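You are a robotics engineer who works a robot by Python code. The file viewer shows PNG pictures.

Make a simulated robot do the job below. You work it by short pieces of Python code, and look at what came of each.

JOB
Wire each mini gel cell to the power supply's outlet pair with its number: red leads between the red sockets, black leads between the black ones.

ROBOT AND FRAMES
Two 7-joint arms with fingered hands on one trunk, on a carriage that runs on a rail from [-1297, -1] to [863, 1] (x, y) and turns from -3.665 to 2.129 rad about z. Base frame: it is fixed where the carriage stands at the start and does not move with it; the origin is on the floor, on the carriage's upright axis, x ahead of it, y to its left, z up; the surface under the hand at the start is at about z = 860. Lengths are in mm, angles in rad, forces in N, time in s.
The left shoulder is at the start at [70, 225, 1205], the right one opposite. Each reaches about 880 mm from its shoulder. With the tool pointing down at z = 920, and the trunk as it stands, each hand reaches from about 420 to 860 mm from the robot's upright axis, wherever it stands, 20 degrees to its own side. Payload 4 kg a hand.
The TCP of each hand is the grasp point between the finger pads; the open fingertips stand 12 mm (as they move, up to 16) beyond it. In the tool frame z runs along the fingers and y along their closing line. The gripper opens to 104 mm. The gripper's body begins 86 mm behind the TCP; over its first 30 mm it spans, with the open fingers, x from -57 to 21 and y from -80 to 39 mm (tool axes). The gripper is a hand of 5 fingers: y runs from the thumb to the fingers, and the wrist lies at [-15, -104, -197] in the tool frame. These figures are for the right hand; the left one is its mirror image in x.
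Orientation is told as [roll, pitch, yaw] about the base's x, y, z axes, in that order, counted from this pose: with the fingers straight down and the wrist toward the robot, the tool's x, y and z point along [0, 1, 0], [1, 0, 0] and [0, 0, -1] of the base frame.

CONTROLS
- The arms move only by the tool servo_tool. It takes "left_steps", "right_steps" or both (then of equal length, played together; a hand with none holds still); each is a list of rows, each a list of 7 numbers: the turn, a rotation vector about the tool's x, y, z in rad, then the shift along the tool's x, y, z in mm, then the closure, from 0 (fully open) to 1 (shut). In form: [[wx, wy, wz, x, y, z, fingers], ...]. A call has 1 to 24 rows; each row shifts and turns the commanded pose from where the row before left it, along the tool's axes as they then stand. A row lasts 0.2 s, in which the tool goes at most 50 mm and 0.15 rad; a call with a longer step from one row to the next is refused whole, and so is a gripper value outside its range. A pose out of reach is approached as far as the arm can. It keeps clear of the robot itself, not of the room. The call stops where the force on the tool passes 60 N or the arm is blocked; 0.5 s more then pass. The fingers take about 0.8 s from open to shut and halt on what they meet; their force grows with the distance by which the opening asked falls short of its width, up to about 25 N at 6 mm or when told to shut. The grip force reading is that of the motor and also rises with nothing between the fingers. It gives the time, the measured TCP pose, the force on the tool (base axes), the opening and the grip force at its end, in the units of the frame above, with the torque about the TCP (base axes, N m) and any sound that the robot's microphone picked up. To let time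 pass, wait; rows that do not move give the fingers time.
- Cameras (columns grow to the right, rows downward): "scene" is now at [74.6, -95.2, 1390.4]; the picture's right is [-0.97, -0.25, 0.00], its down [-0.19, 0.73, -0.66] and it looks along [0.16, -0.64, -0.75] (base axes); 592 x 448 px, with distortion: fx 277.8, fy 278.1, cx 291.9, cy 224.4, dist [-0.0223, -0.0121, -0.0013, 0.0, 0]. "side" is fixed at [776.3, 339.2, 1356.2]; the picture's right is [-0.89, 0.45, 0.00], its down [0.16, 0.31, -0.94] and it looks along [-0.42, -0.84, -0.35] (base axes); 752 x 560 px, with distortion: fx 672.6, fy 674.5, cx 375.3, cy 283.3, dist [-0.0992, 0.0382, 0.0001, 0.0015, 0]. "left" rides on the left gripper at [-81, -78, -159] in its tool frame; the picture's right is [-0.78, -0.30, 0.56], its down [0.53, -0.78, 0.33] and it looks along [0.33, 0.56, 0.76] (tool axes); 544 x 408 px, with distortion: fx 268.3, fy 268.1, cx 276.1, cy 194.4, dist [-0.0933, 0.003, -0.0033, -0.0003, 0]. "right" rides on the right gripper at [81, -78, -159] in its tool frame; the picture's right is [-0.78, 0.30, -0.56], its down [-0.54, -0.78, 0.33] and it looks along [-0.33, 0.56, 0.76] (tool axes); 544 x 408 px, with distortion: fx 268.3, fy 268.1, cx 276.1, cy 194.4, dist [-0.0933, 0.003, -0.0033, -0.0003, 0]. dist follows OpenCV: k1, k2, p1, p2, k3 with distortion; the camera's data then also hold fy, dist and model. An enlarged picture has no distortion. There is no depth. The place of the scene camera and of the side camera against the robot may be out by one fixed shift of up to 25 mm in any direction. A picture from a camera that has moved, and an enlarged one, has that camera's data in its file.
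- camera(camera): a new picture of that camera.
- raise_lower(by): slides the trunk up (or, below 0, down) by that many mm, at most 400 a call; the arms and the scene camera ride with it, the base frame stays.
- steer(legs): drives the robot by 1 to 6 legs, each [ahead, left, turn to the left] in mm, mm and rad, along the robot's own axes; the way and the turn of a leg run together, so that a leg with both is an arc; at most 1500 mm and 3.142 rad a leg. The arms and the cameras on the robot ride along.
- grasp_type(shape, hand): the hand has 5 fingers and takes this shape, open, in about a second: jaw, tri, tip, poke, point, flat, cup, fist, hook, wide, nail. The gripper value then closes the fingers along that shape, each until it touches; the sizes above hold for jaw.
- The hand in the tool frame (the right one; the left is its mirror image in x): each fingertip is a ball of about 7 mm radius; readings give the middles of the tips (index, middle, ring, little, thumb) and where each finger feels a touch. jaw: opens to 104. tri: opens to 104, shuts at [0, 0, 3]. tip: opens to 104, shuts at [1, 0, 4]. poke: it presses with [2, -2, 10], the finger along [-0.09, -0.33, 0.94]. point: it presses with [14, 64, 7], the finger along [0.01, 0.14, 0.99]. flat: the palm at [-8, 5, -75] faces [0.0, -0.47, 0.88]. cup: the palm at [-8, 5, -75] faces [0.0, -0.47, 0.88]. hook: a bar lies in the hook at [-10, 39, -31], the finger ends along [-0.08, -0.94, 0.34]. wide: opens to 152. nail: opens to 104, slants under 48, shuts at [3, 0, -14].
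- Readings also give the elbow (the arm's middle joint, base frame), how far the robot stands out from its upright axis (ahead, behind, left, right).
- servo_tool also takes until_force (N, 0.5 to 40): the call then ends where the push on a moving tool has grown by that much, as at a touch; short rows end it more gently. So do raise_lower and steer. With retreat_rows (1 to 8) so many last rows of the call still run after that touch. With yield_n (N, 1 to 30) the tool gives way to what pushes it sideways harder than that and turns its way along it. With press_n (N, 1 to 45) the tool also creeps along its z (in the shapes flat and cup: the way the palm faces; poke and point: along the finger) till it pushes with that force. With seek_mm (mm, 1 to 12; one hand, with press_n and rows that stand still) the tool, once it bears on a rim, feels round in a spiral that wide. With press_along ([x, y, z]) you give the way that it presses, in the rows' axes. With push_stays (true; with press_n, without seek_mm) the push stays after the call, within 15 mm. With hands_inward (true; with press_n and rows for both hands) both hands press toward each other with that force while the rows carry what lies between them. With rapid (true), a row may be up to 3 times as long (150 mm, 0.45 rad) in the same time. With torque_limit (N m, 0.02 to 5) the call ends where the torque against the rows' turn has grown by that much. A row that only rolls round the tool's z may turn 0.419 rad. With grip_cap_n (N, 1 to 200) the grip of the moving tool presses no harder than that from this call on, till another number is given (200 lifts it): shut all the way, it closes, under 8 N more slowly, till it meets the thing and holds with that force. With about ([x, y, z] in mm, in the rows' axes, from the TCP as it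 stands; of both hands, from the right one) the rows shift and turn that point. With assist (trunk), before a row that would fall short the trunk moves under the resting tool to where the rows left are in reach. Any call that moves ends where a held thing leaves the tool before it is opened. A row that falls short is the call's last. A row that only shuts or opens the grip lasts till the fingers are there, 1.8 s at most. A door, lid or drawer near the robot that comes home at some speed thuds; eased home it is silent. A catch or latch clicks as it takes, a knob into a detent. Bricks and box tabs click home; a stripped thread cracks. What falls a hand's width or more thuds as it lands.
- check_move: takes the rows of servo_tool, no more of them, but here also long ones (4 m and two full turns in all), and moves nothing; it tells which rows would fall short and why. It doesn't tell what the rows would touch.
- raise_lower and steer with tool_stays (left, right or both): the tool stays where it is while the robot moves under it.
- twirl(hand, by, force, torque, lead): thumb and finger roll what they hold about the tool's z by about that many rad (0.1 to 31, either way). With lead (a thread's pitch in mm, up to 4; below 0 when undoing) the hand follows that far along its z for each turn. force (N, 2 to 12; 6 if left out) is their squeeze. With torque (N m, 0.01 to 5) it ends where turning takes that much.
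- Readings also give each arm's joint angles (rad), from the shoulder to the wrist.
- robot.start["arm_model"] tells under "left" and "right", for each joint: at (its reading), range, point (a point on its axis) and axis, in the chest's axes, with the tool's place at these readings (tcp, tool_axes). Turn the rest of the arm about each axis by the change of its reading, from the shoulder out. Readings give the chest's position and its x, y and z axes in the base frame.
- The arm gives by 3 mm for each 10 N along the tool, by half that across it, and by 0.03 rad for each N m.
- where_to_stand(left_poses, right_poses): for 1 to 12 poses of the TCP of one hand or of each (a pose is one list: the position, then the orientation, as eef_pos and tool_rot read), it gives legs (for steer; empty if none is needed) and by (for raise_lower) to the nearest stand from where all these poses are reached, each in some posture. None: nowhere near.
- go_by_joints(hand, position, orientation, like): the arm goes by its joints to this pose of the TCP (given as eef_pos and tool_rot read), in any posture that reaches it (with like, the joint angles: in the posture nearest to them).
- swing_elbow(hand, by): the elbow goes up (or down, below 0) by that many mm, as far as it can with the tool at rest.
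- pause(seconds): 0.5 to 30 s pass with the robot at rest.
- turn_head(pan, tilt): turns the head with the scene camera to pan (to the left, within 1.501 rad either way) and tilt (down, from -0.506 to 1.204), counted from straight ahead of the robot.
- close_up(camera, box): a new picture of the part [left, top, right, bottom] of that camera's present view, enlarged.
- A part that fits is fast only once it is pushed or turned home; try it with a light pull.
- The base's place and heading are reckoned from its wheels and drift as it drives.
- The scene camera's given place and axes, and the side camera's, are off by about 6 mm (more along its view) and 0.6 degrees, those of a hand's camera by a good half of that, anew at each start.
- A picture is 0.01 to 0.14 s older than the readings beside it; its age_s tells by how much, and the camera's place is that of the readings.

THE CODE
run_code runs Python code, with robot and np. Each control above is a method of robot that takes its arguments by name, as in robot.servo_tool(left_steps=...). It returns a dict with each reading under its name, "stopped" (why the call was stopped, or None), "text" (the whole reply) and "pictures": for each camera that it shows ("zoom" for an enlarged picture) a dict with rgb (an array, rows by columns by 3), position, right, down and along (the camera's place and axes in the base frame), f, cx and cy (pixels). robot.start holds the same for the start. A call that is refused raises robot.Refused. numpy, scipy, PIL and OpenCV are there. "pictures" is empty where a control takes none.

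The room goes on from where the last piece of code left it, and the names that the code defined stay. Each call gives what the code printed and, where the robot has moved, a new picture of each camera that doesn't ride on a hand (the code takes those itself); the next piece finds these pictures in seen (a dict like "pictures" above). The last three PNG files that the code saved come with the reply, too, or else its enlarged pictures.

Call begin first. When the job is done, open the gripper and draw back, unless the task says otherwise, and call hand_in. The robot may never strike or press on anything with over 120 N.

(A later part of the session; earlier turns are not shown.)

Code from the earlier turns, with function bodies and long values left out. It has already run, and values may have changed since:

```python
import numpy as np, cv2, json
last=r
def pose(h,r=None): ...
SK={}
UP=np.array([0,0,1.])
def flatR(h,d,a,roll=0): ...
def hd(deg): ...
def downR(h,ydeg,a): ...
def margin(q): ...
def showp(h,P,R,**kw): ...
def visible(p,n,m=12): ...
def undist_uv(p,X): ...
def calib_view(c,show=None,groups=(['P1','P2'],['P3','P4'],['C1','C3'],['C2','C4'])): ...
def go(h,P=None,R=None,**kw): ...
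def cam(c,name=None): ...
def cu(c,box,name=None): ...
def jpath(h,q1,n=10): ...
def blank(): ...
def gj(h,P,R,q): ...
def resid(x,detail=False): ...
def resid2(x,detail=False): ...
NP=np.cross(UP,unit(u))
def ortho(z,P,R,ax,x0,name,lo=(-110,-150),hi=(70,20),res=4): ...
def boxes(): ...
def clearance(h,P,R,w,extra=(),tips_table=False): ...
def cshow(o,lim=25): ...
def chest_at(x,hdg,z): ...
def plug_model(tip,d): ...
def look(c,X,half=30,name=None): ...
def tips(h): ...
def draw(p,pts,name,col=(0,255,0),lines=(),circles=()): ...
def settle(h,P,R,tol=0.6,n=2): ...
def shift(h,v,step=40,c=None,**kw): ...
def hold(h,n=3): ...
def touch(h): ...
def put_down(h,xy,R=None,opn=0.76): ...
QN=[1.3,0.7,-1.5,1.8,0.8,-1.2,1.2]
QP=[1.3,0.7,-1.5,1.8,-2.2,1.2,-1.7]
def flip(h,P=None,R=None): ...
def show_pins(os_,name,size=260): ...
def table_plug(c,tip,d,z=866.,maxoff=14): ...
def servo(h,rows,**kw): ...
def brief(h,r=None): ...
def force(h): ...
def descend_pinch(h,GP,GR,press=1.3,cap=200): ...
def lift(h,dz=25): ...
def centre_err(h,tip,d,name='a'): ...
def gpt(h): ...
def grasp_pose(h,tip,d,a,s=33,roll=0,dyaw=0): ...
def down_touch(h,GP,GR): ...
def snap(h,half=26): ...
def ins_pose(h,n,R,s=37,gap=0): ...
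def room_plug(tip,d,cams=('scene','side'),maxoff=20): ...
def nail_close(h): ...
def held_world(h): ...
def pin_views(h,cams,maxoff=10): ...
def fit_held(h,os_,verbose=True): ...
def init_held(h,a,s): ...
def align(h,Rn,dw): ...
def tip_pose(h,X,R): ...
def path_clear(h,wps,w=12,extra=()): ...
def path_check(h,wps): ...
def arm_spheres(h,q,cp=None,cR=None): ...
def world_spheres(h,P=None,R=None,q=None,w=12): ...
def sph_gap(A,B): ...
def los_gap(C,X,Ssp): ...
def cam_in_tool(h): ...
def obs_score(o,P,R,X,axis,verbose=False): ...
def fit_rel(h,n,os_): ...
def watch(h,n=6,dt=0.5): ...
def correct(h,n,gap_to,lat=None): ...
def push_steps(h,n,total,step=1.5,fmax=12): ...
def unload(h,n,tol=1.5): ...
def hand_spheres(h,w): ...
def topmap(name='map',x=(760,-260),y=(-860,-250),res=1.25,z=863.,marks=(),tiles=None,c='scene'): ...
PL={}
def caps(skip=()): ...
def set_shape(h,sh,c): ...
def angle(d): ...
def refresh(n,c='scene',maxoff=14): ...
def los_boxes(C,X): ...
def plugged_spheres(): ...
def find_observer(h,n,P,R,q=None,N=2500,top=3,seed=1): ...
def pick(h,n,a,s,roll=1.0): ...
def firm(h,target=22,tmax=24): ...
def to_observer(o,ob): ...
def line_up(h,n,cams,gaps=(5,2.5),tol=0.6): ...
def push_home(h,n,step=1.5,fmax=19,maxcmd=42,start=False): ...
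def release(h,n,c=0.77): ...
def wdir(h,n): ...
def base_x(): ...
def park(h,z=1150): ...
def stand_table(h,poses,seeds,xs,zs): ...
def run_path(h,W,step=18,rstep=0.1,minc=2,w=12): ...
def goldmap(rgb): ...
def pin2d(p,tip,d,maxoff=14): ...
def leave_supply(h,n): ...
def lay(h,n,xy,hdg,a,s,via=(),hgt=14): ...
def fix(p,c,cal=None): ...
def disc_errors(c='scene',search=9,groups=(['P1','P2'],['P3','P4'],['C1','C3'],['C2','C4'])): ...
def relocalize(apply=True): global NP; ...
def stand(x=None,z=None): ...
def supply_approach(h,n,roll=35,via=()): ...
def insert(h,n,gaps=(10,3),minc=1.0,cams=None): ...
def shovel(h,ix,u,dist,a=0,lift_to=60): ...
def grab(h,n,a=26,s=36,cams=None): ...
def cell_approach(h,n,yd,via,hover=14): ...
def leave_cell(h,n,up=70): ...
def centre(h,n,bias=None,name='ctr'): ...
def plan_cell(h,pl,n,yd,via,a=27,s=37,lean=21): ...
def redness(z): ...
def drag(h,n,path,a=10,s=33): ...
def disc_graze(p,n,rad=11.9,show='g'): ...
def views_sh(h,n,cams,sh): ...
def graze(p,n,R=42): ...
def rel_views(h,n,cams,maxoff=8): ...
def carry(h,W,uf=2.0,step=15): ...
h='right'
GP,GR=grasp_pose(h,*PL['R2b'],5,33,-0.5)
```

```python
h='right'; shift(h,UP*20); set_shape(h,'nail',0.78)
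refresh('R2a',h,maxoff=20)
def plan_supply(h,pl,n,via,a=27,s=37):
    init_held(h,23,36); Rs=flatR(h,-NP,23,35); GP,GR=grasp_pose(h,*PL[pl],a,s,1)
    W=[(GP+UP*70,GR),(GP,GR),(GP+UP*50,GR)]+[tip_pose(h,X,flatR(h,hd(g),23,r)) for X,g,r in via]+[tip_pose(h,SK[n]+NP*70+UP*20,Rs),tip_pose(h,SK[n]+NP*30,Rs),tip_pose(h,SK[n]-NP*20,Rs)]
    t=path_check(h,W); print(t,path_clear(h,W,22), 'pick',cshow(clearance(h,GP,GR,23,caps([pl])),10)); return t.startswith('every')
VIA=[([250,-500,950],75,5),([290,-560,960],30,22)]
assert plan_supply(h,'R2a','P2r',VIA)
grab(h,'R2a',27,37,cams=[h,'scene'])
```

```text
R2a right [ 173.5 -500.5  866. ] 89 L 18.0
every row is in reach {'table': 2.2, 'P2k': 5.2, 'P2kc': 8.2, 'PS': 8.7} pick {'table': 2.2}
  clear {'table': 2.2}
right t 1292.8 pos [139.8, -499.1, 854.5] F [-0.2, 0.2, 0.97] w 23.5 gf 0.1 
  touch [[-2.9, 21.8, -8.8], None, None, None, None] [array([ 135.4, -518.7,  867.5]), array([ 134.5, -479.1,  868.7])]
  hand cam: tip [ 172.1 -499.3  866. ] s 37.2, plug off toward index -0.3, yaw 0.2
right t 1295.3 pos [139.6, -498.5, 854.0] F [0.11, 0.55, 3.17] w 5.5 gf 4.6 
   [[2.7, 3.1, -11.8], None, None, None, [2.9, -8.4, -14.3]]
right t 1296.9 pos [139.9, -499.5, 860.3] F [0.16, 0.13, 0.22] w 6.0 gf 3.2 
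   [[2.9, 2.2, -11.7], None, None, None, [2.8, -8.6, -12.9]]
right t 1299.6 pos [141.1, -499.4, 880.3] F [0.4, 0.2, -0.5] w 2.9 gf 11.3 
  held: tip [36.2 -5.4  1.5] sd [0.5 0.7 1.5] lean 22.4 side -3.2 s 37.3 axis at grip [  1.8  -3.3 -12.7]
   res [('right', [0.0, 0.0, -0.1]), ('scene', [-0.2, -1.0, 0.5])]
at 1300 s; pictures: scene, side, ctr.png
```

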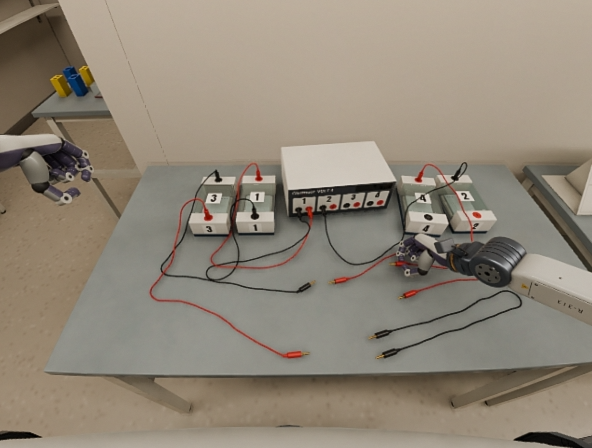

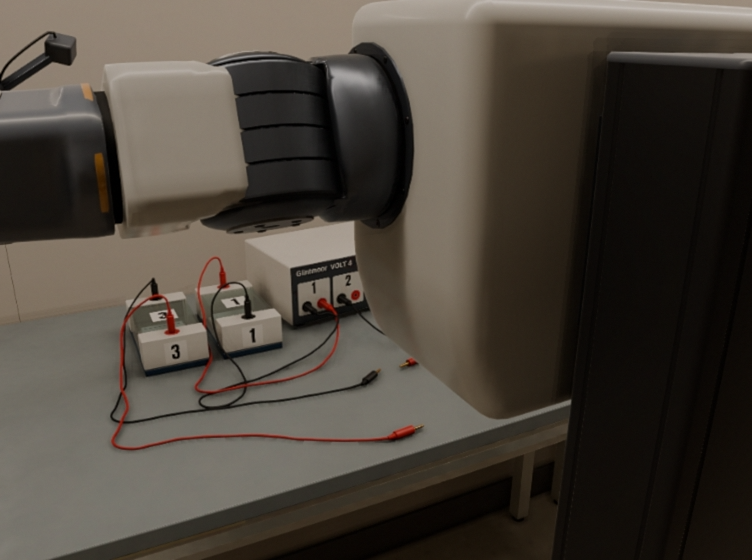

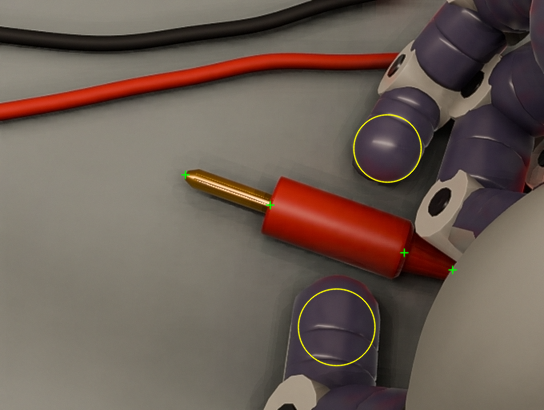

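```python
VIA=[([330,-500,955],75,5),([310,-555,965],30,22)]
OB=supply_approach(h,'P2r',35,via=[tip_pose(h,X,flatR(h,hd(g),23,r)) for X,g,r in VIA])
fit_rel(h,'P2r',rel_views(h,'P2r',[h,'scene']))
```

```text
path {'P2kc': 11.3, 'table': 18.2, 'P2k': 26.4} every row is in reach
right t 1307.7 pos [287.3, -632.9, 887.4] F [0.1, 0.4, -0.4] w 2.9 gf 10.9 
  q [0.806, 0.442, -0.93, 1.443, -2.503, 1.508, -0.682] elbow [66.1, -304.3, 1071.8] [[2.5, 2.8, -10.9], None, None, None, [3.1, -7.8, -11.9]]
  obs [ 580.6 -531.6  914.5] [-0.61, -0.23, -1.63] {'los': 7.6, 'az': 75.2, 'el': 30.5, 'dist': 448.3, 'clear': 40.4, 'gap': 273.3, 'margin': 0.6}
  obs [ 497.2 -480.2  967.8] [-1.32, 0.19, -1.5] {'los': 8.4, 'az': 72.3, 'el': 28.5, 'dist': 471.7, 'clear': 63.5, 'gap': 209.7, 'margin': 0.5}
  obs [ 467.  -438.2  989.7] [-1.53, 0.38, -1.69] {'los': 8.4, 'az': 72.3, 'el': 28.5, 'dist': 471.7, 'clear': 71.6, 'gap': 182.8, 'margin': 0.5}
  obs [ 465.1 -417.7  990.8] [-1.55, 0.4, -1.8] {'los': 8.4, 'az': 72.3, 'el': 28.5, 'dist': 471.7, 'clear': 71.5, 'gap': 183.6, 'margin': 0.5}
   right disc (array([ 2.1,  0.2, -3. ]), np.float64(10.29), np.float64(1.0)) pin (np.float64(17.9), np.float64(3.9))
   scene disc (array([0. , 0. , 0.4]), np.float64(10.03), np.float64(1.0)) pin None
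  gap 21.3 lateral [ 1.2  0.1 -0. ] sd [0.6 0.4 2.9] tilt 2.4 [2.3 0.3 0.4] res [('right', [-0.0, -0.0, -0.0])]
at 1308 s; pictures: scene, side, rel.png
```

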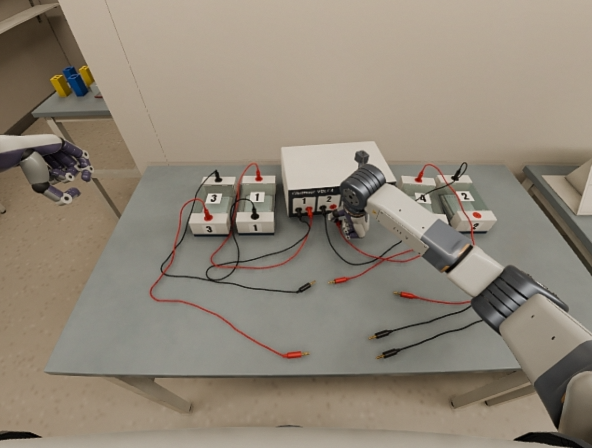

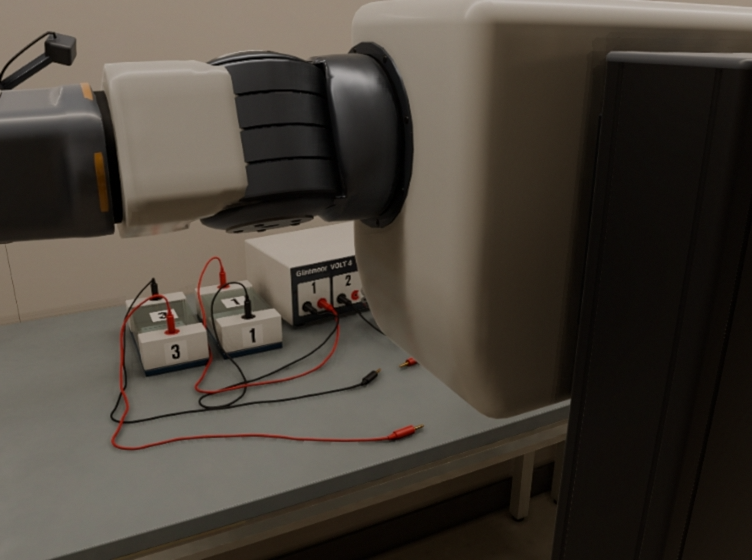

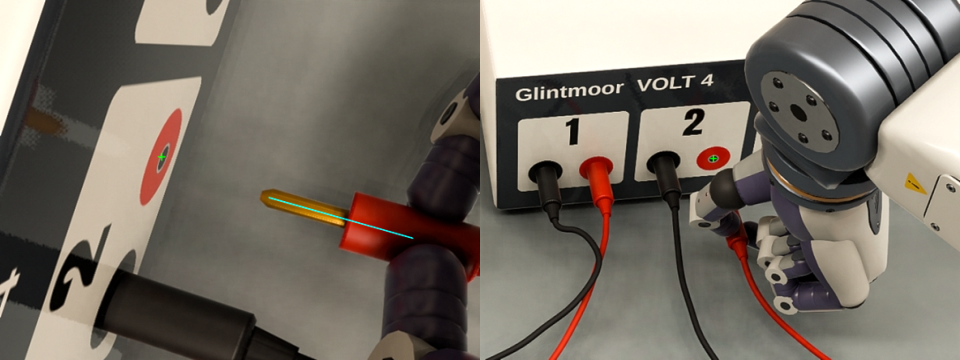

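```python
to_observer('left',OB[3]); fit_rel(h,'P2r',rel_views(h,'P2r',[h,'left']))
print(cshow(clearance(h,pose(h)[0]-NP*40,pose(h)[1],12),12), cshow(clearance(h,pose(h)[0]-NP*40,pose(h)[1],25),12))
```

```text
obs path {} every row is in reach
  gap to other arm 188
   right disc (array([-0.4, -0. ,  2.4]), np.float64(9.91), np.float64(1.0)) pin (np.float64(18.3), np.float64(3.9))
   left disc (array([-0.5, -0.1, -2.3]), np.float64(10.07), np.float64(0.81)) pin (np.float64(16.3), np.float64(4.0))
  gap 19.1 lateral [1.5 0.2 2.4] sd [0.1 0.3 0.2] tilt 6.7 [2.4 0.7 6.2] res [('right', [0.0, -0.1, -0.0]), ('left', [0.0, 0.2, 0.3])]
{'PS': 9.0, 'P2k': 9.1} {'P2k': 8.5, 'PS': 8.7}
at 1311 s; pictures: scene, side, rel.png
```

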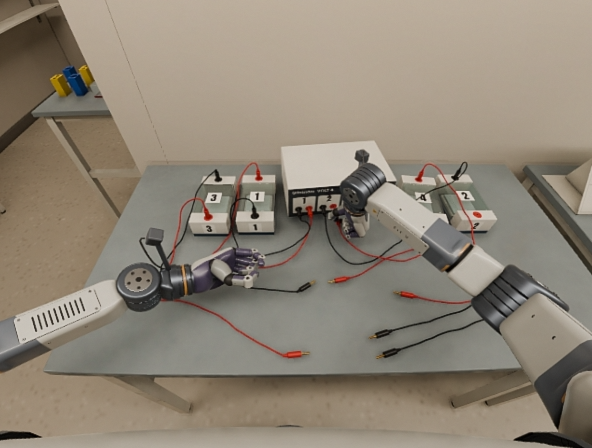

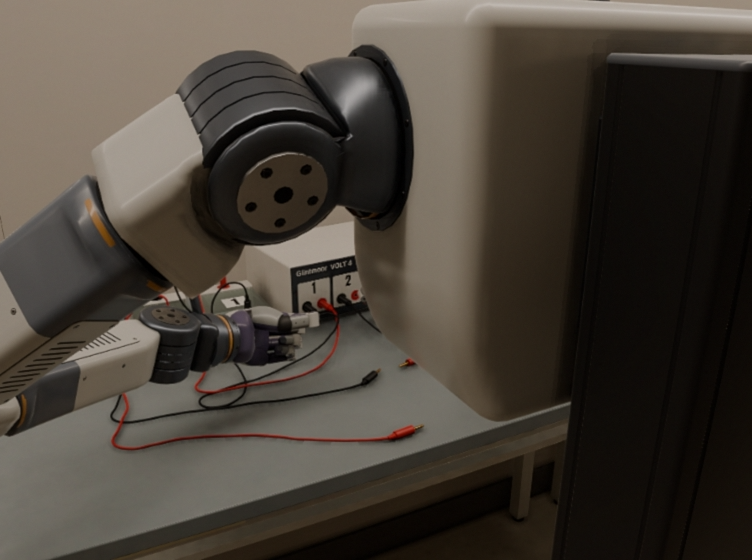

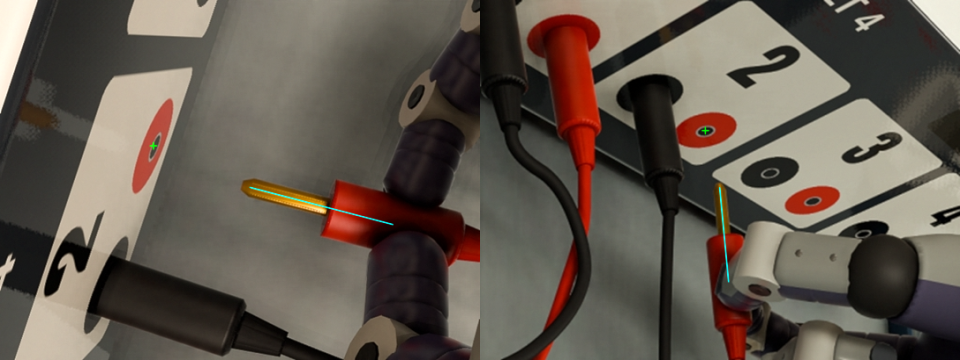

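```python
sn,why=insert(h,'P2r',gaps=(9,3),cams=[h,'left'])
look('left',SK['P2r']+NP*15,45,'b'); look(h,SK['P2r']+NP*15,40,'c');
```

```text
right disc (array([0.6, 0.6, 0.1]), -1, np.float64(0.86)) pin (np.float64(18.0), np.float64(3.9))
   left disc (array([-0.7, -0.1, -1.3]), np.float64(10.08), np.float64(0.79)) pin (np.float64(13.6), np.float64(3.8))
  gap 7.9 lateral [-2.2 -0.2  0.1] sd [0.1 0.3 0.2] tilt 4.4 [-4.1 -0.3 -1.5] res [('right', [0.0, -0.1, 0.0]), ('left', [-0.0, 0.1, -0.0])]
   right disc (array([-1.3, -3.8, -0.2]), -1, np.float64(0.51)) pin (np.float64(18.6), np.float64(4.1))
   left disc (array([-0.9, -0.1, -1.4]), np.float64(10.11), np.float64(0.73)) pin (np.float64(14.1), np.float64(3.9))
  gap 3.9 lateral [-0.2 -0.   0.3] sd [0.7 0.6 0.5] tilt 1.1 [-0.6 -0.1  0.9] res [('right', [-0.2, 0.0, -0.0]), ('left', [0.0, -0.0, 0.1])]
  at full depth {'P2k': 8.8, 'PS': 9.0}
  depth:push/side -1.7:-0.5/0.1 -2.6:-0.2/0.2 1.1:0.0/0.3 2.6:0.3/0.3 2.0:0.3/0.4 5.1:1.7/0.5 6.8:1.3/1.6 6.9:1.9/1.4 8.5:3.1/1.1 9.2:2.6/0.7 10.9:2.8/0.8 12.9:2.5/0.9 14.0:4.3/0.9 14.0:6.2/1.4 14.7:6.9/1.1 16.5:9.2/1.4 17.0:10.3/1.0 19.2:8.2/0.8['snap'] 20.9:8.4/0.9
  end: home snapped True gf 25.4 F [-0.4  8.4  0.7]
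at 1332 s; pictures: scene, side, rel.png, b.png, c.png
```

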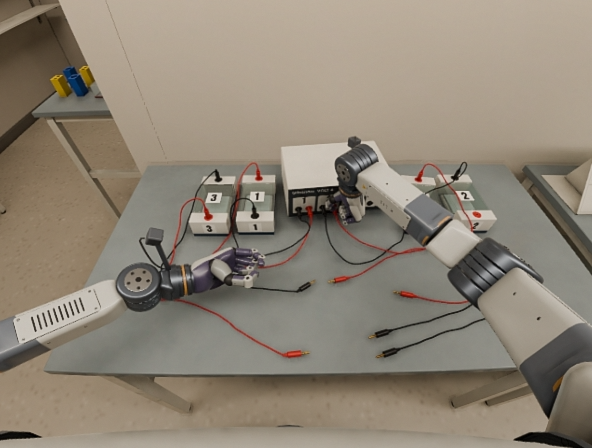

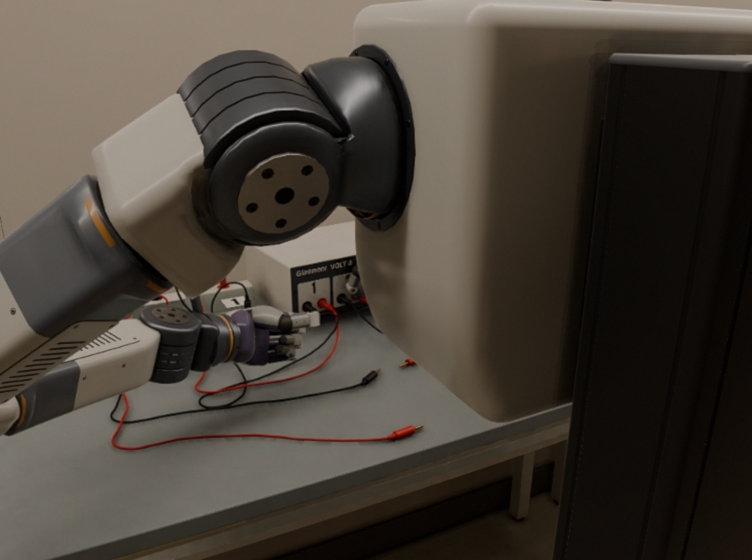

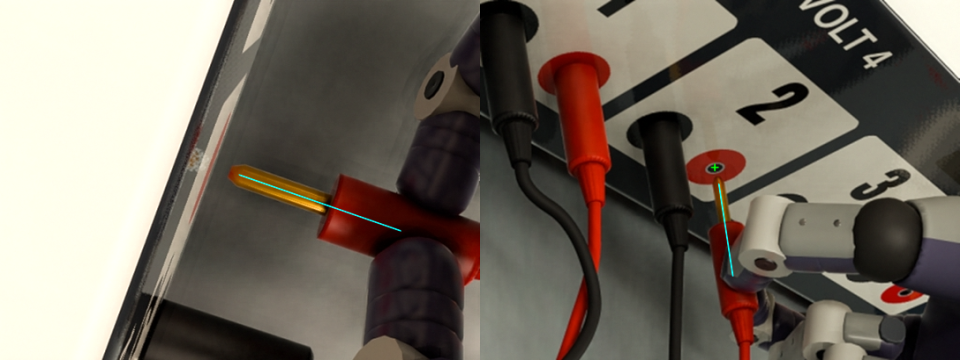

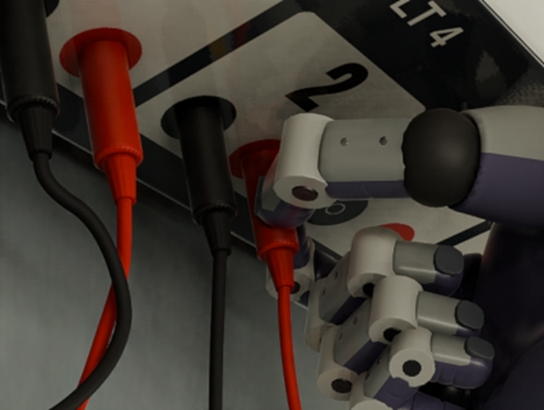

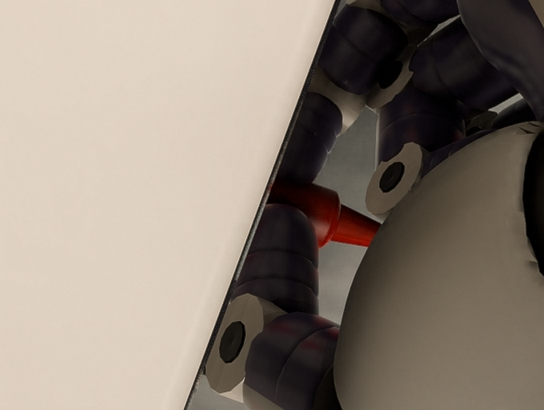

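```python
leave_supply(h,'P2r'); look('left',SK['P2r']+NP*15,45,'b')
park('left'); park('right')
def refresh_all():
    for n in list(PL):
        try: refresh(n)
        except AssertionError as e: print(n,e,PL[n])
PL['R2b']=(np.array([168,-428,866.]),hd(80))
refresh_all()
topmap(x=(760,-260),y=(-850,-250),res=1.3,marks=[(n,PL[n][0]) for n in PL],tiles=(3,2))
```

```text
right t 1335.3 pos [291.9, -670.8, 889.6] F [0.32, 1.52, 0.22] w 2.3 gf 25.0 
right t 1337.3 pos [292.3, -671.2, 889.8] F [-0.18, 0.16, 0.14] w 24.1 gf 0.0 
   None
right t 1342.0 pos [257.7, -650.4, 940.0] F [-0.16, 0.0, 0.16] w 24.1 gf 0.1 
  parked left [1.264, 1.571, -1.1, 2.073, 1.587, -1.002, 0.644]
  parked right [1.045, 1.543, -0.874, 2.094, -1.593, 1.011, -2.457]
   L3b scene [ 352.  -466.4  866. ] -57 L 15.8
   L4b scene [ 374.3 -298.9  866. ] -85 L 17.7
   R1b scene [ 322.2 -461.2  866. ] 102 L 17.6
   R2b scene [ 169.8 -433.7  866. ] 75 L 19.4
   R4a scene [ 248.1 -327.   866. ] 106 L 18.7
   R4b scene [ 240.3 -287.1  866. ] 106 L 18.8
at 1352 s; pictures: scene, side, b.png, map.png
```

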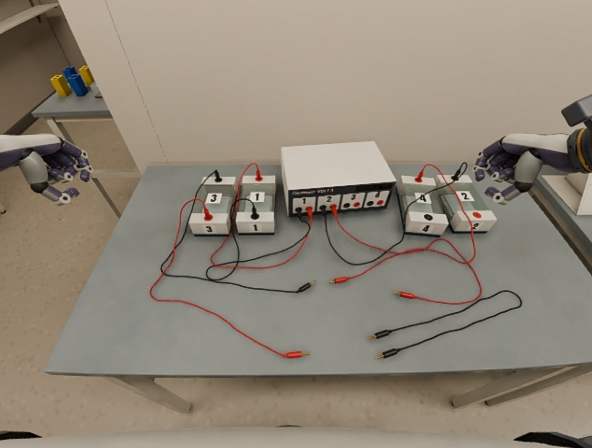

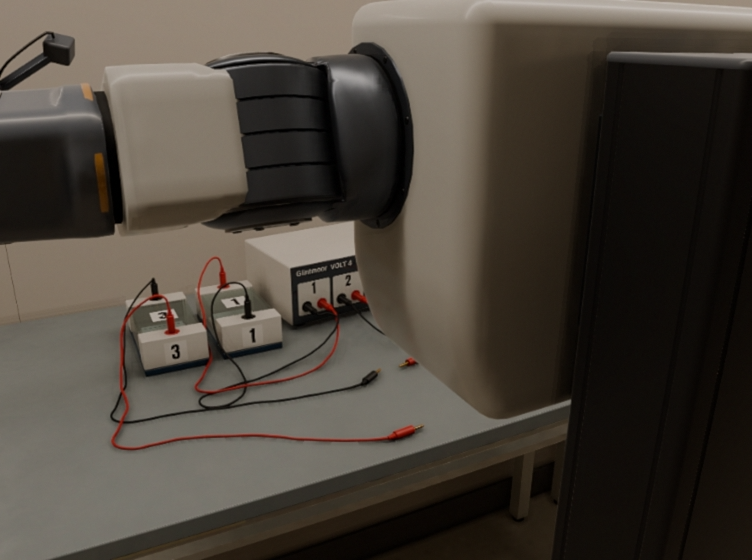

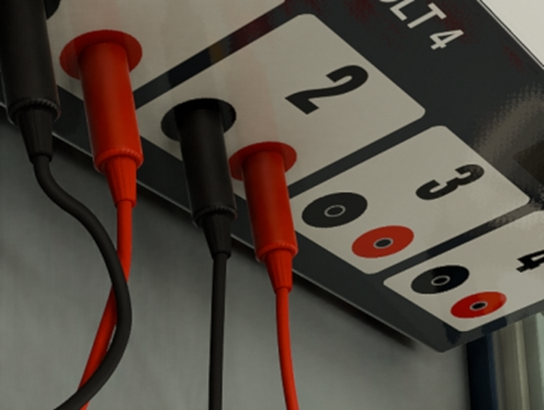

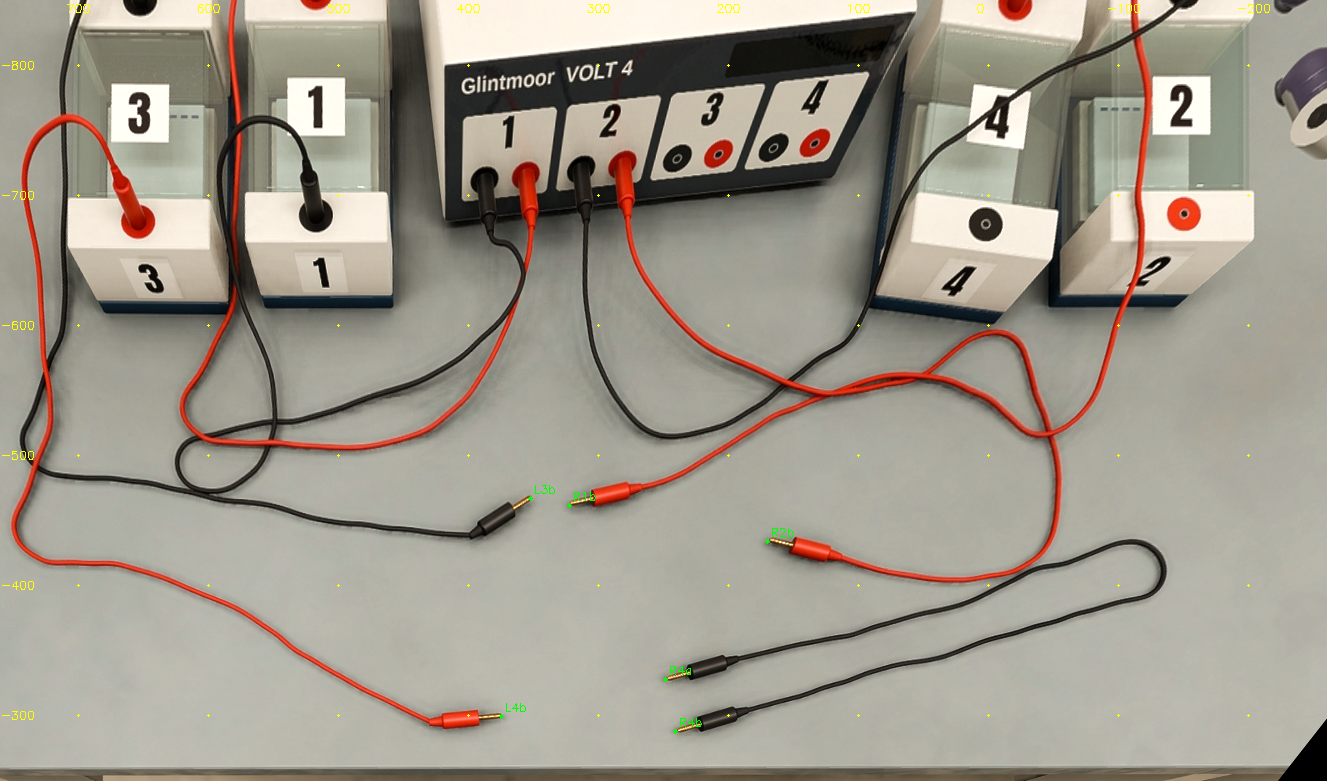

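```python
h='right'; init_held(h,22,37); GP,GR=grasp_pose(h,*PL['R2b'],27,37,1); Rd=downR(h,100,22)
G4=grasp_pose(h,*PL['R4a'],27,37,1)
poses=[(GP,GR),tip_pose(h,[0,-520,1020],Rd),tip_pose(h,SK['C2r']+UP*60,Rd),tip_pose(h,SK['C2r']-UP*20,Rd),G4,tip_pose(h,SK['C4k']-UP*20,Rd)]
QCr=[1.39,0.53,-2.0,0.7,0.35,0.76,-0.09]
for sd in [QN,QP]:
    print('seed'); stand_table(h,poses,[sd]*6,[30,80,130,180,230,280],[1260,1310,1350])
```

```text
seed
1260 30:0.5/0.3/0.7/0.9/0.5/0.9 e940 | 80:0.5/0.3/0.8/0.9/0.5/0.9 e944 | 130:0.4/0.3/0.8/1.0/0.4/0.9 e958 | 180:0.4/0.3/0.9/1.0/0.3/0.9 e982 | 230:0.3/0.4/1.0/0.9/0.3/0.9 e1015 | 280:0.3/0.5/1.0/0.8/0.2/1.0 e1056
1310 30:0.5/0.4/0.8/1.0/0.5/0.9 e983 | 80:0.6/0.4/0.9/1.0/0.6/1.0 e987 | 130:0.6/0.4/0.9/1.0/0.5/1.0 e999 | 180:0.5/0.4/1.0/0.9/0.4/1.0 e1020 | 230:0.4/0.5/1.0/0.8/0.4/1.0 e1048 | 280:0.4/0.5/0.9/0.7/0.4/1.0 e1082
1350 30:0.5/0.5/0.9/0.9/0.5/0.9 e1020 | 80:0.7/0.4/0.9/0.9/0.7/0.9 e1023 | 130:0.7/0.4/1.0/0.9/0.6/1.0 e1033 | 180:0.6/0.5/1.0/0.8/0.6/1.0 e1051 | 230:0.6/0.5/0.9/0.7/0.5/0.9 e1076 | 280:0.5/0.6/0.8/0.5/0.5/0.9 e1105
seed
1260 30:0.1/X/X/X/X/X e1103 | 80:X/X/X/X/X/X e1083 | 130:X/X/X/X/X/X e1027 | 180:X/X/X/X/X/X e985 | 230:X/X/X/X/X/X e984 | 280:X/X/X/X/0.1/X e1008
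1310 30:X/X/X/X/X/X e1114 | 80:X/X/X/X/X/X e1100 | 130:X/X/X/X/X/X e1030 | 180:X/X/X/X/X/X e1002 | 230:X/X/X/X/X/X e1014 | 280:X/X/X/X/0.1/X e1009
1350 30:X/X/X/X/X/X e1127 | 80:X/X/X/X/X/X e1109 | 130:X/X/X/X/X/X e1035 | 180:X/X/X/X/X/X e1028 | 230:X/X/X/X/X/X e1045 | 280:X/X/X/X/0.1/X e1031
at 1352 s; pictures: none, as the robot has not moved
```

```python
stand(150,1340)
h='right'; go(h,[-50,-480,1180],flatR(h,hd(85),20),quiet=True); flip(h)
refresh_all()
VIA=[([120,-460,980],0),([-60,-560,1030],1)]
print(plan_cell(h,'R2b','C2r',100,VIA))
```

```text
stopped None
  base [145.1, -0.1, -1.572] [146.7, 1.4, 1340.1]
  reloc 6 discs: shift [-0.2  0. ] turn -0.2 mrad res {}
right t 1363.1 pos [-49.3, -483.0, 1178.3] F [0.1, -0.1, -0.2] w 23.9 gf 0.1 
  q [1.15, 1.176, -1.031, 2.304, 1.059, -1.248, 1.312] elbow [-386.6, -203.0, 1291.9]
   L3b scene [ 351.8 -466.2  866. ] -57 L 19.7
   L4b scene [ 374.  -298.8  866. ] -85 L 19.2
   R1b scene [ 322.2 -461.1  866. ] 102 L 17.7
   R2b scene [ 169.5 -433.8  866. ] 75 L 17.4
   R4a scene [ 247.8 -327.1  866. ] 105 L 18.6
   R4b scene [ 240.  -287.1  866. ] 106 L 18.7
{'table': 2.2, 'C2': 9.7} every row is in reach pick {'table': 2.2}
True
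at 1363 s; pictures: scene, side, 2197_zoom.png, 2199_zoom.png, 2201_zoom.png
```

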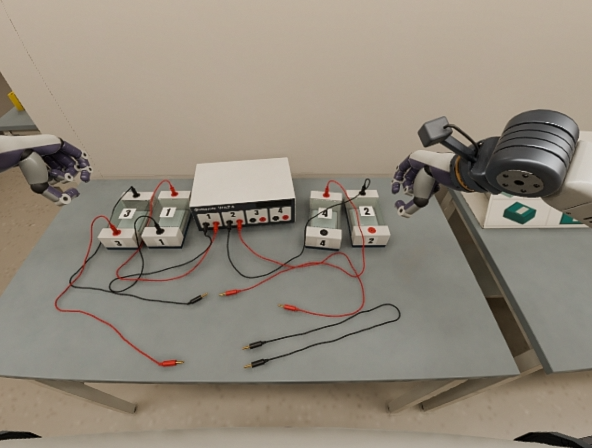

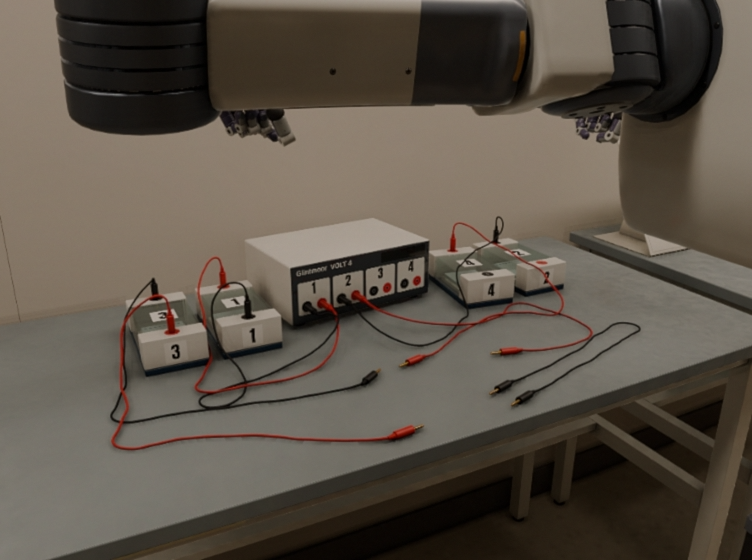

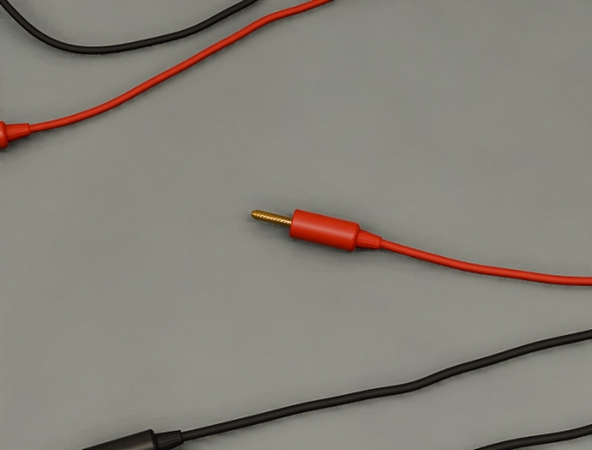

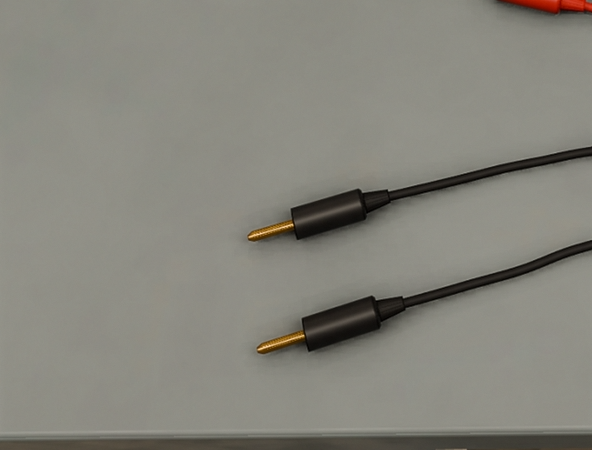

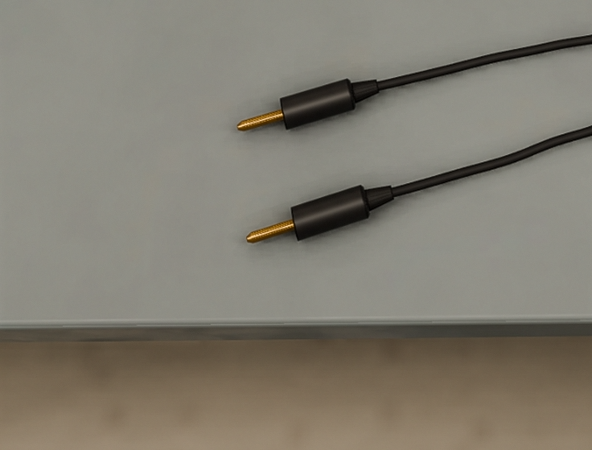

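```python
GP,GR=grasp_pose(h,*PL['R2b'],27,37,1); go(h,GP+UP*170,GR,quiet=True)
grab(h,'R2b',27,37,cams=[h,'side','scene'])
```

```text
clear {'table': 2.2}
right t 1374.4 pos [137.6, -427.8, 854.0] F [-0.19, -0.42, 1.5] w 23.1 gf 0.1 
  touch [[-3.5, 21.8, -8.1], None, None, None, None] [array([ 129.7, -445.1,  867.1]), array([ 136.8, -408. ,  868.7])]
  hand cam: tip [ 170.6 -433.6  866. ] s 37.9, plug off toward index -2.5, yaw -0.2
right t 1378.4 pos [138.2, -422.7, 854.3] F [0.26, -0.77, 3.29] w 6.5 gf 5.2 
   [[2.3, 6.1, -11.7], None, None, None, [2.0, -6.5, -15.3]]
right t 1380.0 pos [138.8, -424.3, 858.7] F [0.0, -0.07, -0.44] w 6.5 gf 5.3 
   [[3.4, 4.8, -12.7], None, None, None, [2.3, -7.1, -13.8]]
right t 1382.5 pos [139.2, -423.7, 879.8] F [-0.5, -0.8, -0.2] w 5.4 gf 11.3 
   no pin in scene None
  held: tip [35.9 -1.8  3.2] sd [0.3 0.3 0.7] lean 24.1 side -1.5 s 37.6 axis at grip [  1.6  -0.8 -12.1]
   res [('right', [0.0, 0.0, -0.0]), ('side', [-0.0, -0.3, 0.1])]
at 1382 s; pictures: scene, side, ctr.png
```

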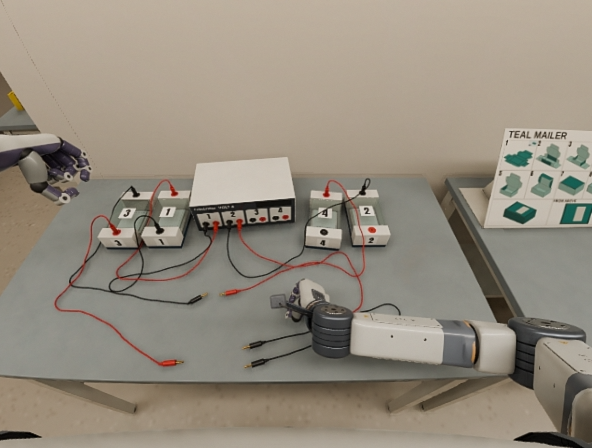

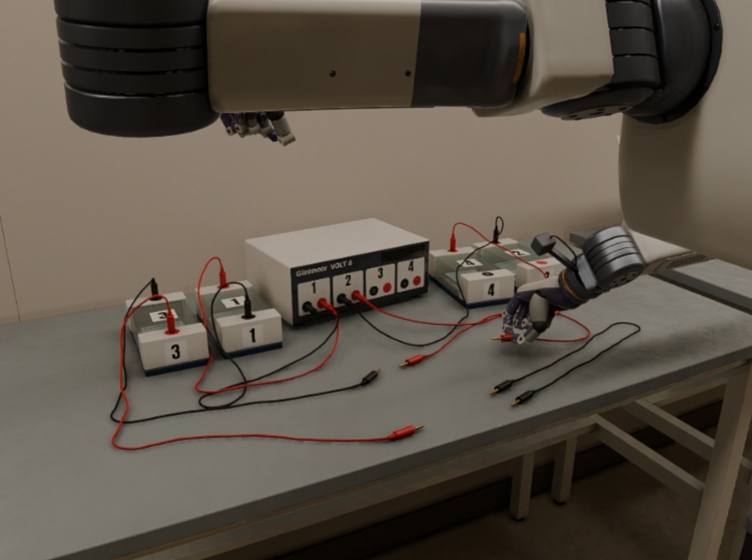

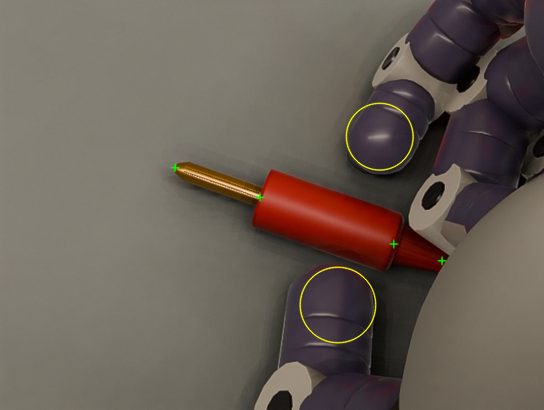

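```python
VIA=[([90,-460,1010],0),([-80,-560,1030],1)]
OB=cell_approach(h,'C2r',100,VIA,hover=18)
look('scene',SK['C2r']+UP*20,130,'b'); look('side',SK['C2r']+UP*20,130,'c');
```

```text
at full depth {'C2': 11.5}
  path {} every row is in reach
right t 1393.3 pos [-95.2, -645.4, 972.1] F [-0.9, 0.7, -0.2] w 5.0 gf 11.5 
  q [0.555, 0.874, -0.878, 1.415, -0.747, 0.468, 0.337] elbow [-331.6, -200.4, 1151.8] [[2.9, 4.5, -12.5], None, None, None, [3.0, -7.4, -12.7]]
  obs [   8.7 -501.1  938.1] [-0.46, -0.41, -2.07] {'los': 11.6, 'az': 68.0, 'el': 25.7, 'dist': 341.2, 'clear': 70.4, 'gap': 71.1, 'margin': 0.7}
  obs [ -49.3 -384.2  979. ] [-1.56, -0.04, -2.06] {'los': 12.0, 'az': 77.0, 'el': 22.7, 'dist': 358.1, 'clear': 41.0, 'gap': 102.2, 'margin': 0.7}
  obs [  -6.5 -442.9  930.9] [-1.07, -0.2, -1.99] {'los': 12.0, 'az': 77.0, 'el': 22.7, 'dist': 358.1, 'clear': 46.6, 'gap': 90.4, 'margin': 0.8}
  obs [  46.  -452.6  907.6] [-0.61, -0.04, -1.49] {'los': 10.3, 'az': 65.7, 'el': 27.1, 'dist': 346.3, 'clear': 50.1, 'gap': 143.9, 'margin': 0.7}
at 1393 s; pictures: scene, side, b.png, c.png
```

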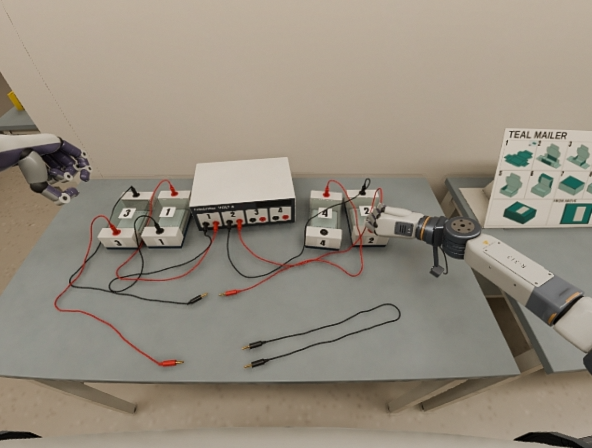

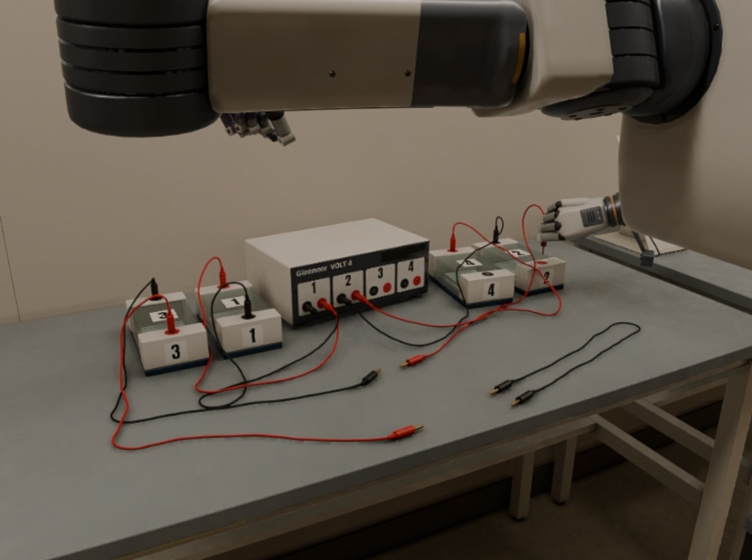

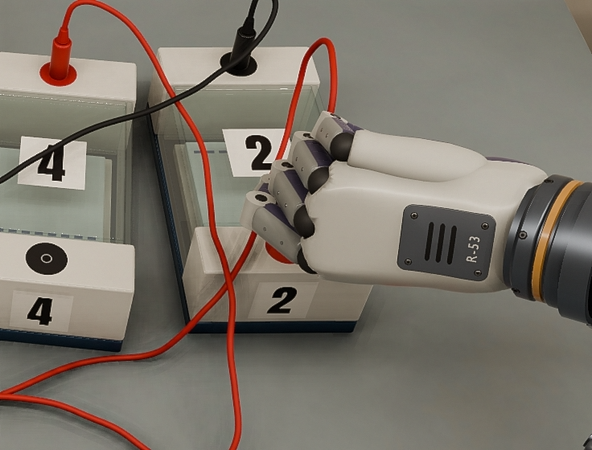

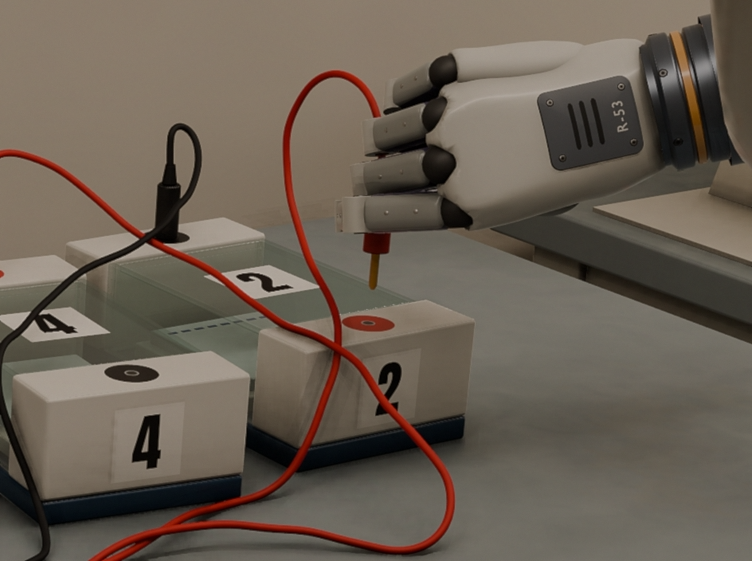

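```python
to_observer('left',OB[1]); fit_rel(h,'C2r',rel_views(h,'C2r',[h,'left','side']))
```

```text
obs path {} every row is in reach
  gap to other arm 105
   right disc (array([1.9, 1. , 0. ]), np.float64(11.91), np.float64(1.0)) pin (np.float64(18.3), np.float64(3.9))
   left disc (array([-2.3, -2.7,  0. ]), np.float64(12.03), np.float64(0.91)) pin (np.float64(15.9), np.float64(4.3))
   side disc (array([0.1, 0.2, 0. ]), np.float64(11.67), np.float64(0.59)) pin (np.float64(16.5), np.float64(3.7))
  gap 17.2 lateral [-1.9 -0.2  0. ] sd [0.1 0.1 0.2] tilt 2.6 [-1.   2.4  0.1] res [('right', [0.0, 0.2, 0.0]), ('left', [-0.1, -0.3, 0.1]), ('side', [0.1, 0.1, -0.2])]
at 1399 s; pictures: scene, side, rel.png
```

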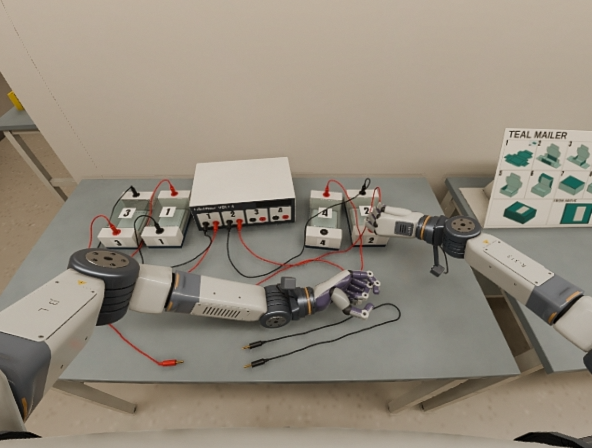

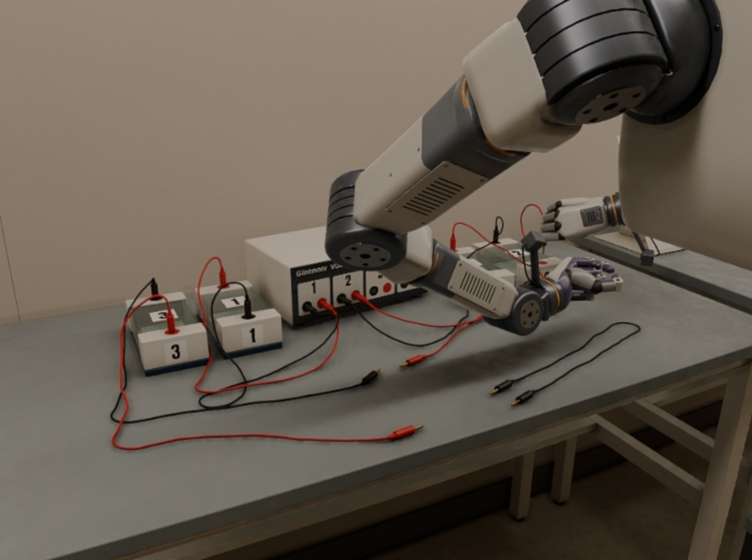

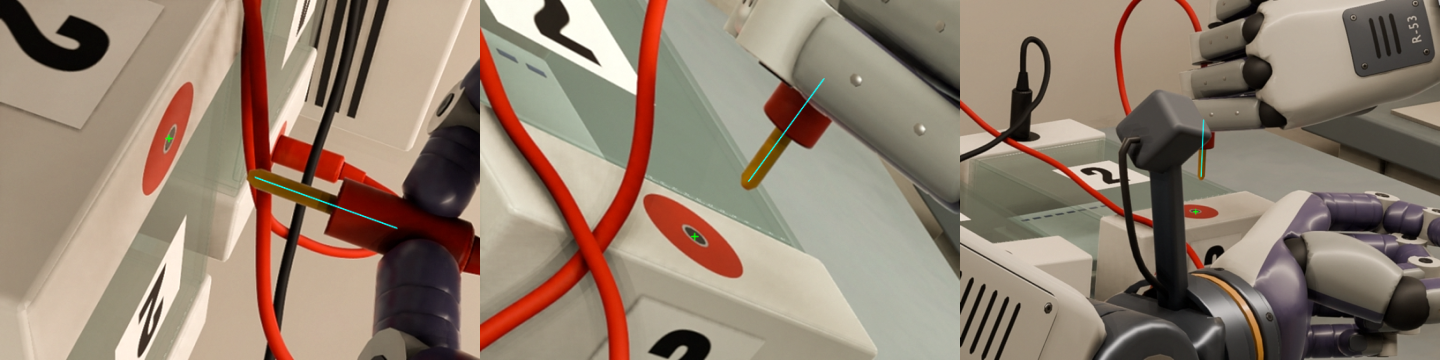

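```python
sn,why=insert(h,'C2r',gaps=(8,3),cams=[h,'left','side'])
look('left',SK['C2r']+UP*20,60,'b'); look('scene',SK['C2r']+UP*20,100,'c');
```

```text
right disc (array([0.3, 1.8, 0. ]), np.float64(11.91), np.float64(1.0)) pin (np.float64(18.4), np.float64(3.9))
   left disc (array([-2.3, -2.8,  0. ]), np.float64(12.02), np.float64(0.93)) pin (np.float64(14.7), np.float64(4.3))
   side disc (array([0.3, 0.4, 0. ]), np.float64(11.77), np.float64(0.63)) pin (np.float64(15.6), np.float64(4.0))
  gap 7.3 lateral [-2.9  0.3  0. ] sd [0.1 0.1 0.2] tilt 4.0 [-3.7  1.5  0.1] res [('right', [0.0, 0.2, -0.0]), ('left', [-0.2, -0.4, -0.3]), ('side', [0.1, 0.2, 0.1])]
   right disc (array([2.4, 1.6, 0.8]), -1, np.float64(0.89)) pin (np.float64(18.2), np.float64(4.0))
   left disc (array([-2.3, -2.7,  0. ]), np.float64(12.02), np.float64(0.89)) pin (np.float64(13.5), np.float64(4.6))
   side disc (array([0.3, 0.4, 0. ]), np.float64(11.73), np.float64(0.58)) pin (np.float64(15.0), np.float64(4.0))
  gap 3.9 lateral [0.1 0.6 0. ] sd [0.1 0.1 0.2] tilt 0.7 [0.  0.7 0. ] res [('right', [0.1, 0.9, 0.0]), ('left', [-0.2, -1.0, -0.2]), ('side', [0.2, 0.1, 0.1])]
   right disc (array([1.4, 0.9, 0.3]), -1, np.float64(0.93)) pin (np.float64(17.9), np.float64(3.9))
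   left disc (array([-2.3, -2.9,  0. ]), np.float64(12.02), np.float64(0.89)) pin (np.float64(13.6), np.float64(4.4))
   side disc (array([0.3, 0.4, 0. ]), np.float64(11.76), np.float64(0.58)) pin (np.float64(15.2), np.float64(4.0))
  gap 3.9 lateral [ 0.  -0.3  0. ] sd [0.1 0.1 0.2] tilt 1.0 [0.2 0.9 0. ] res [('right', [0.0, 0.8, 0.0]), ('left', [-0.2, -1.0, -0.1]), ('side', [0.2, 0.2, 0.1])]
  at full depth {'C2': 8.7}
  depth:push/side -2.8:-0.1/0.2 -2.4:0.2/0.3 0.7:1.4/0.2 1.0:3.2/0.3 1.1:5.5/0.4 0.5:6.3/0.6
  end: on the rim snapped False gf 24.4 F [0.4 0.4 6.3]
at 1408 s; pictures: scene, side, rel.png, b.png, c.png
```

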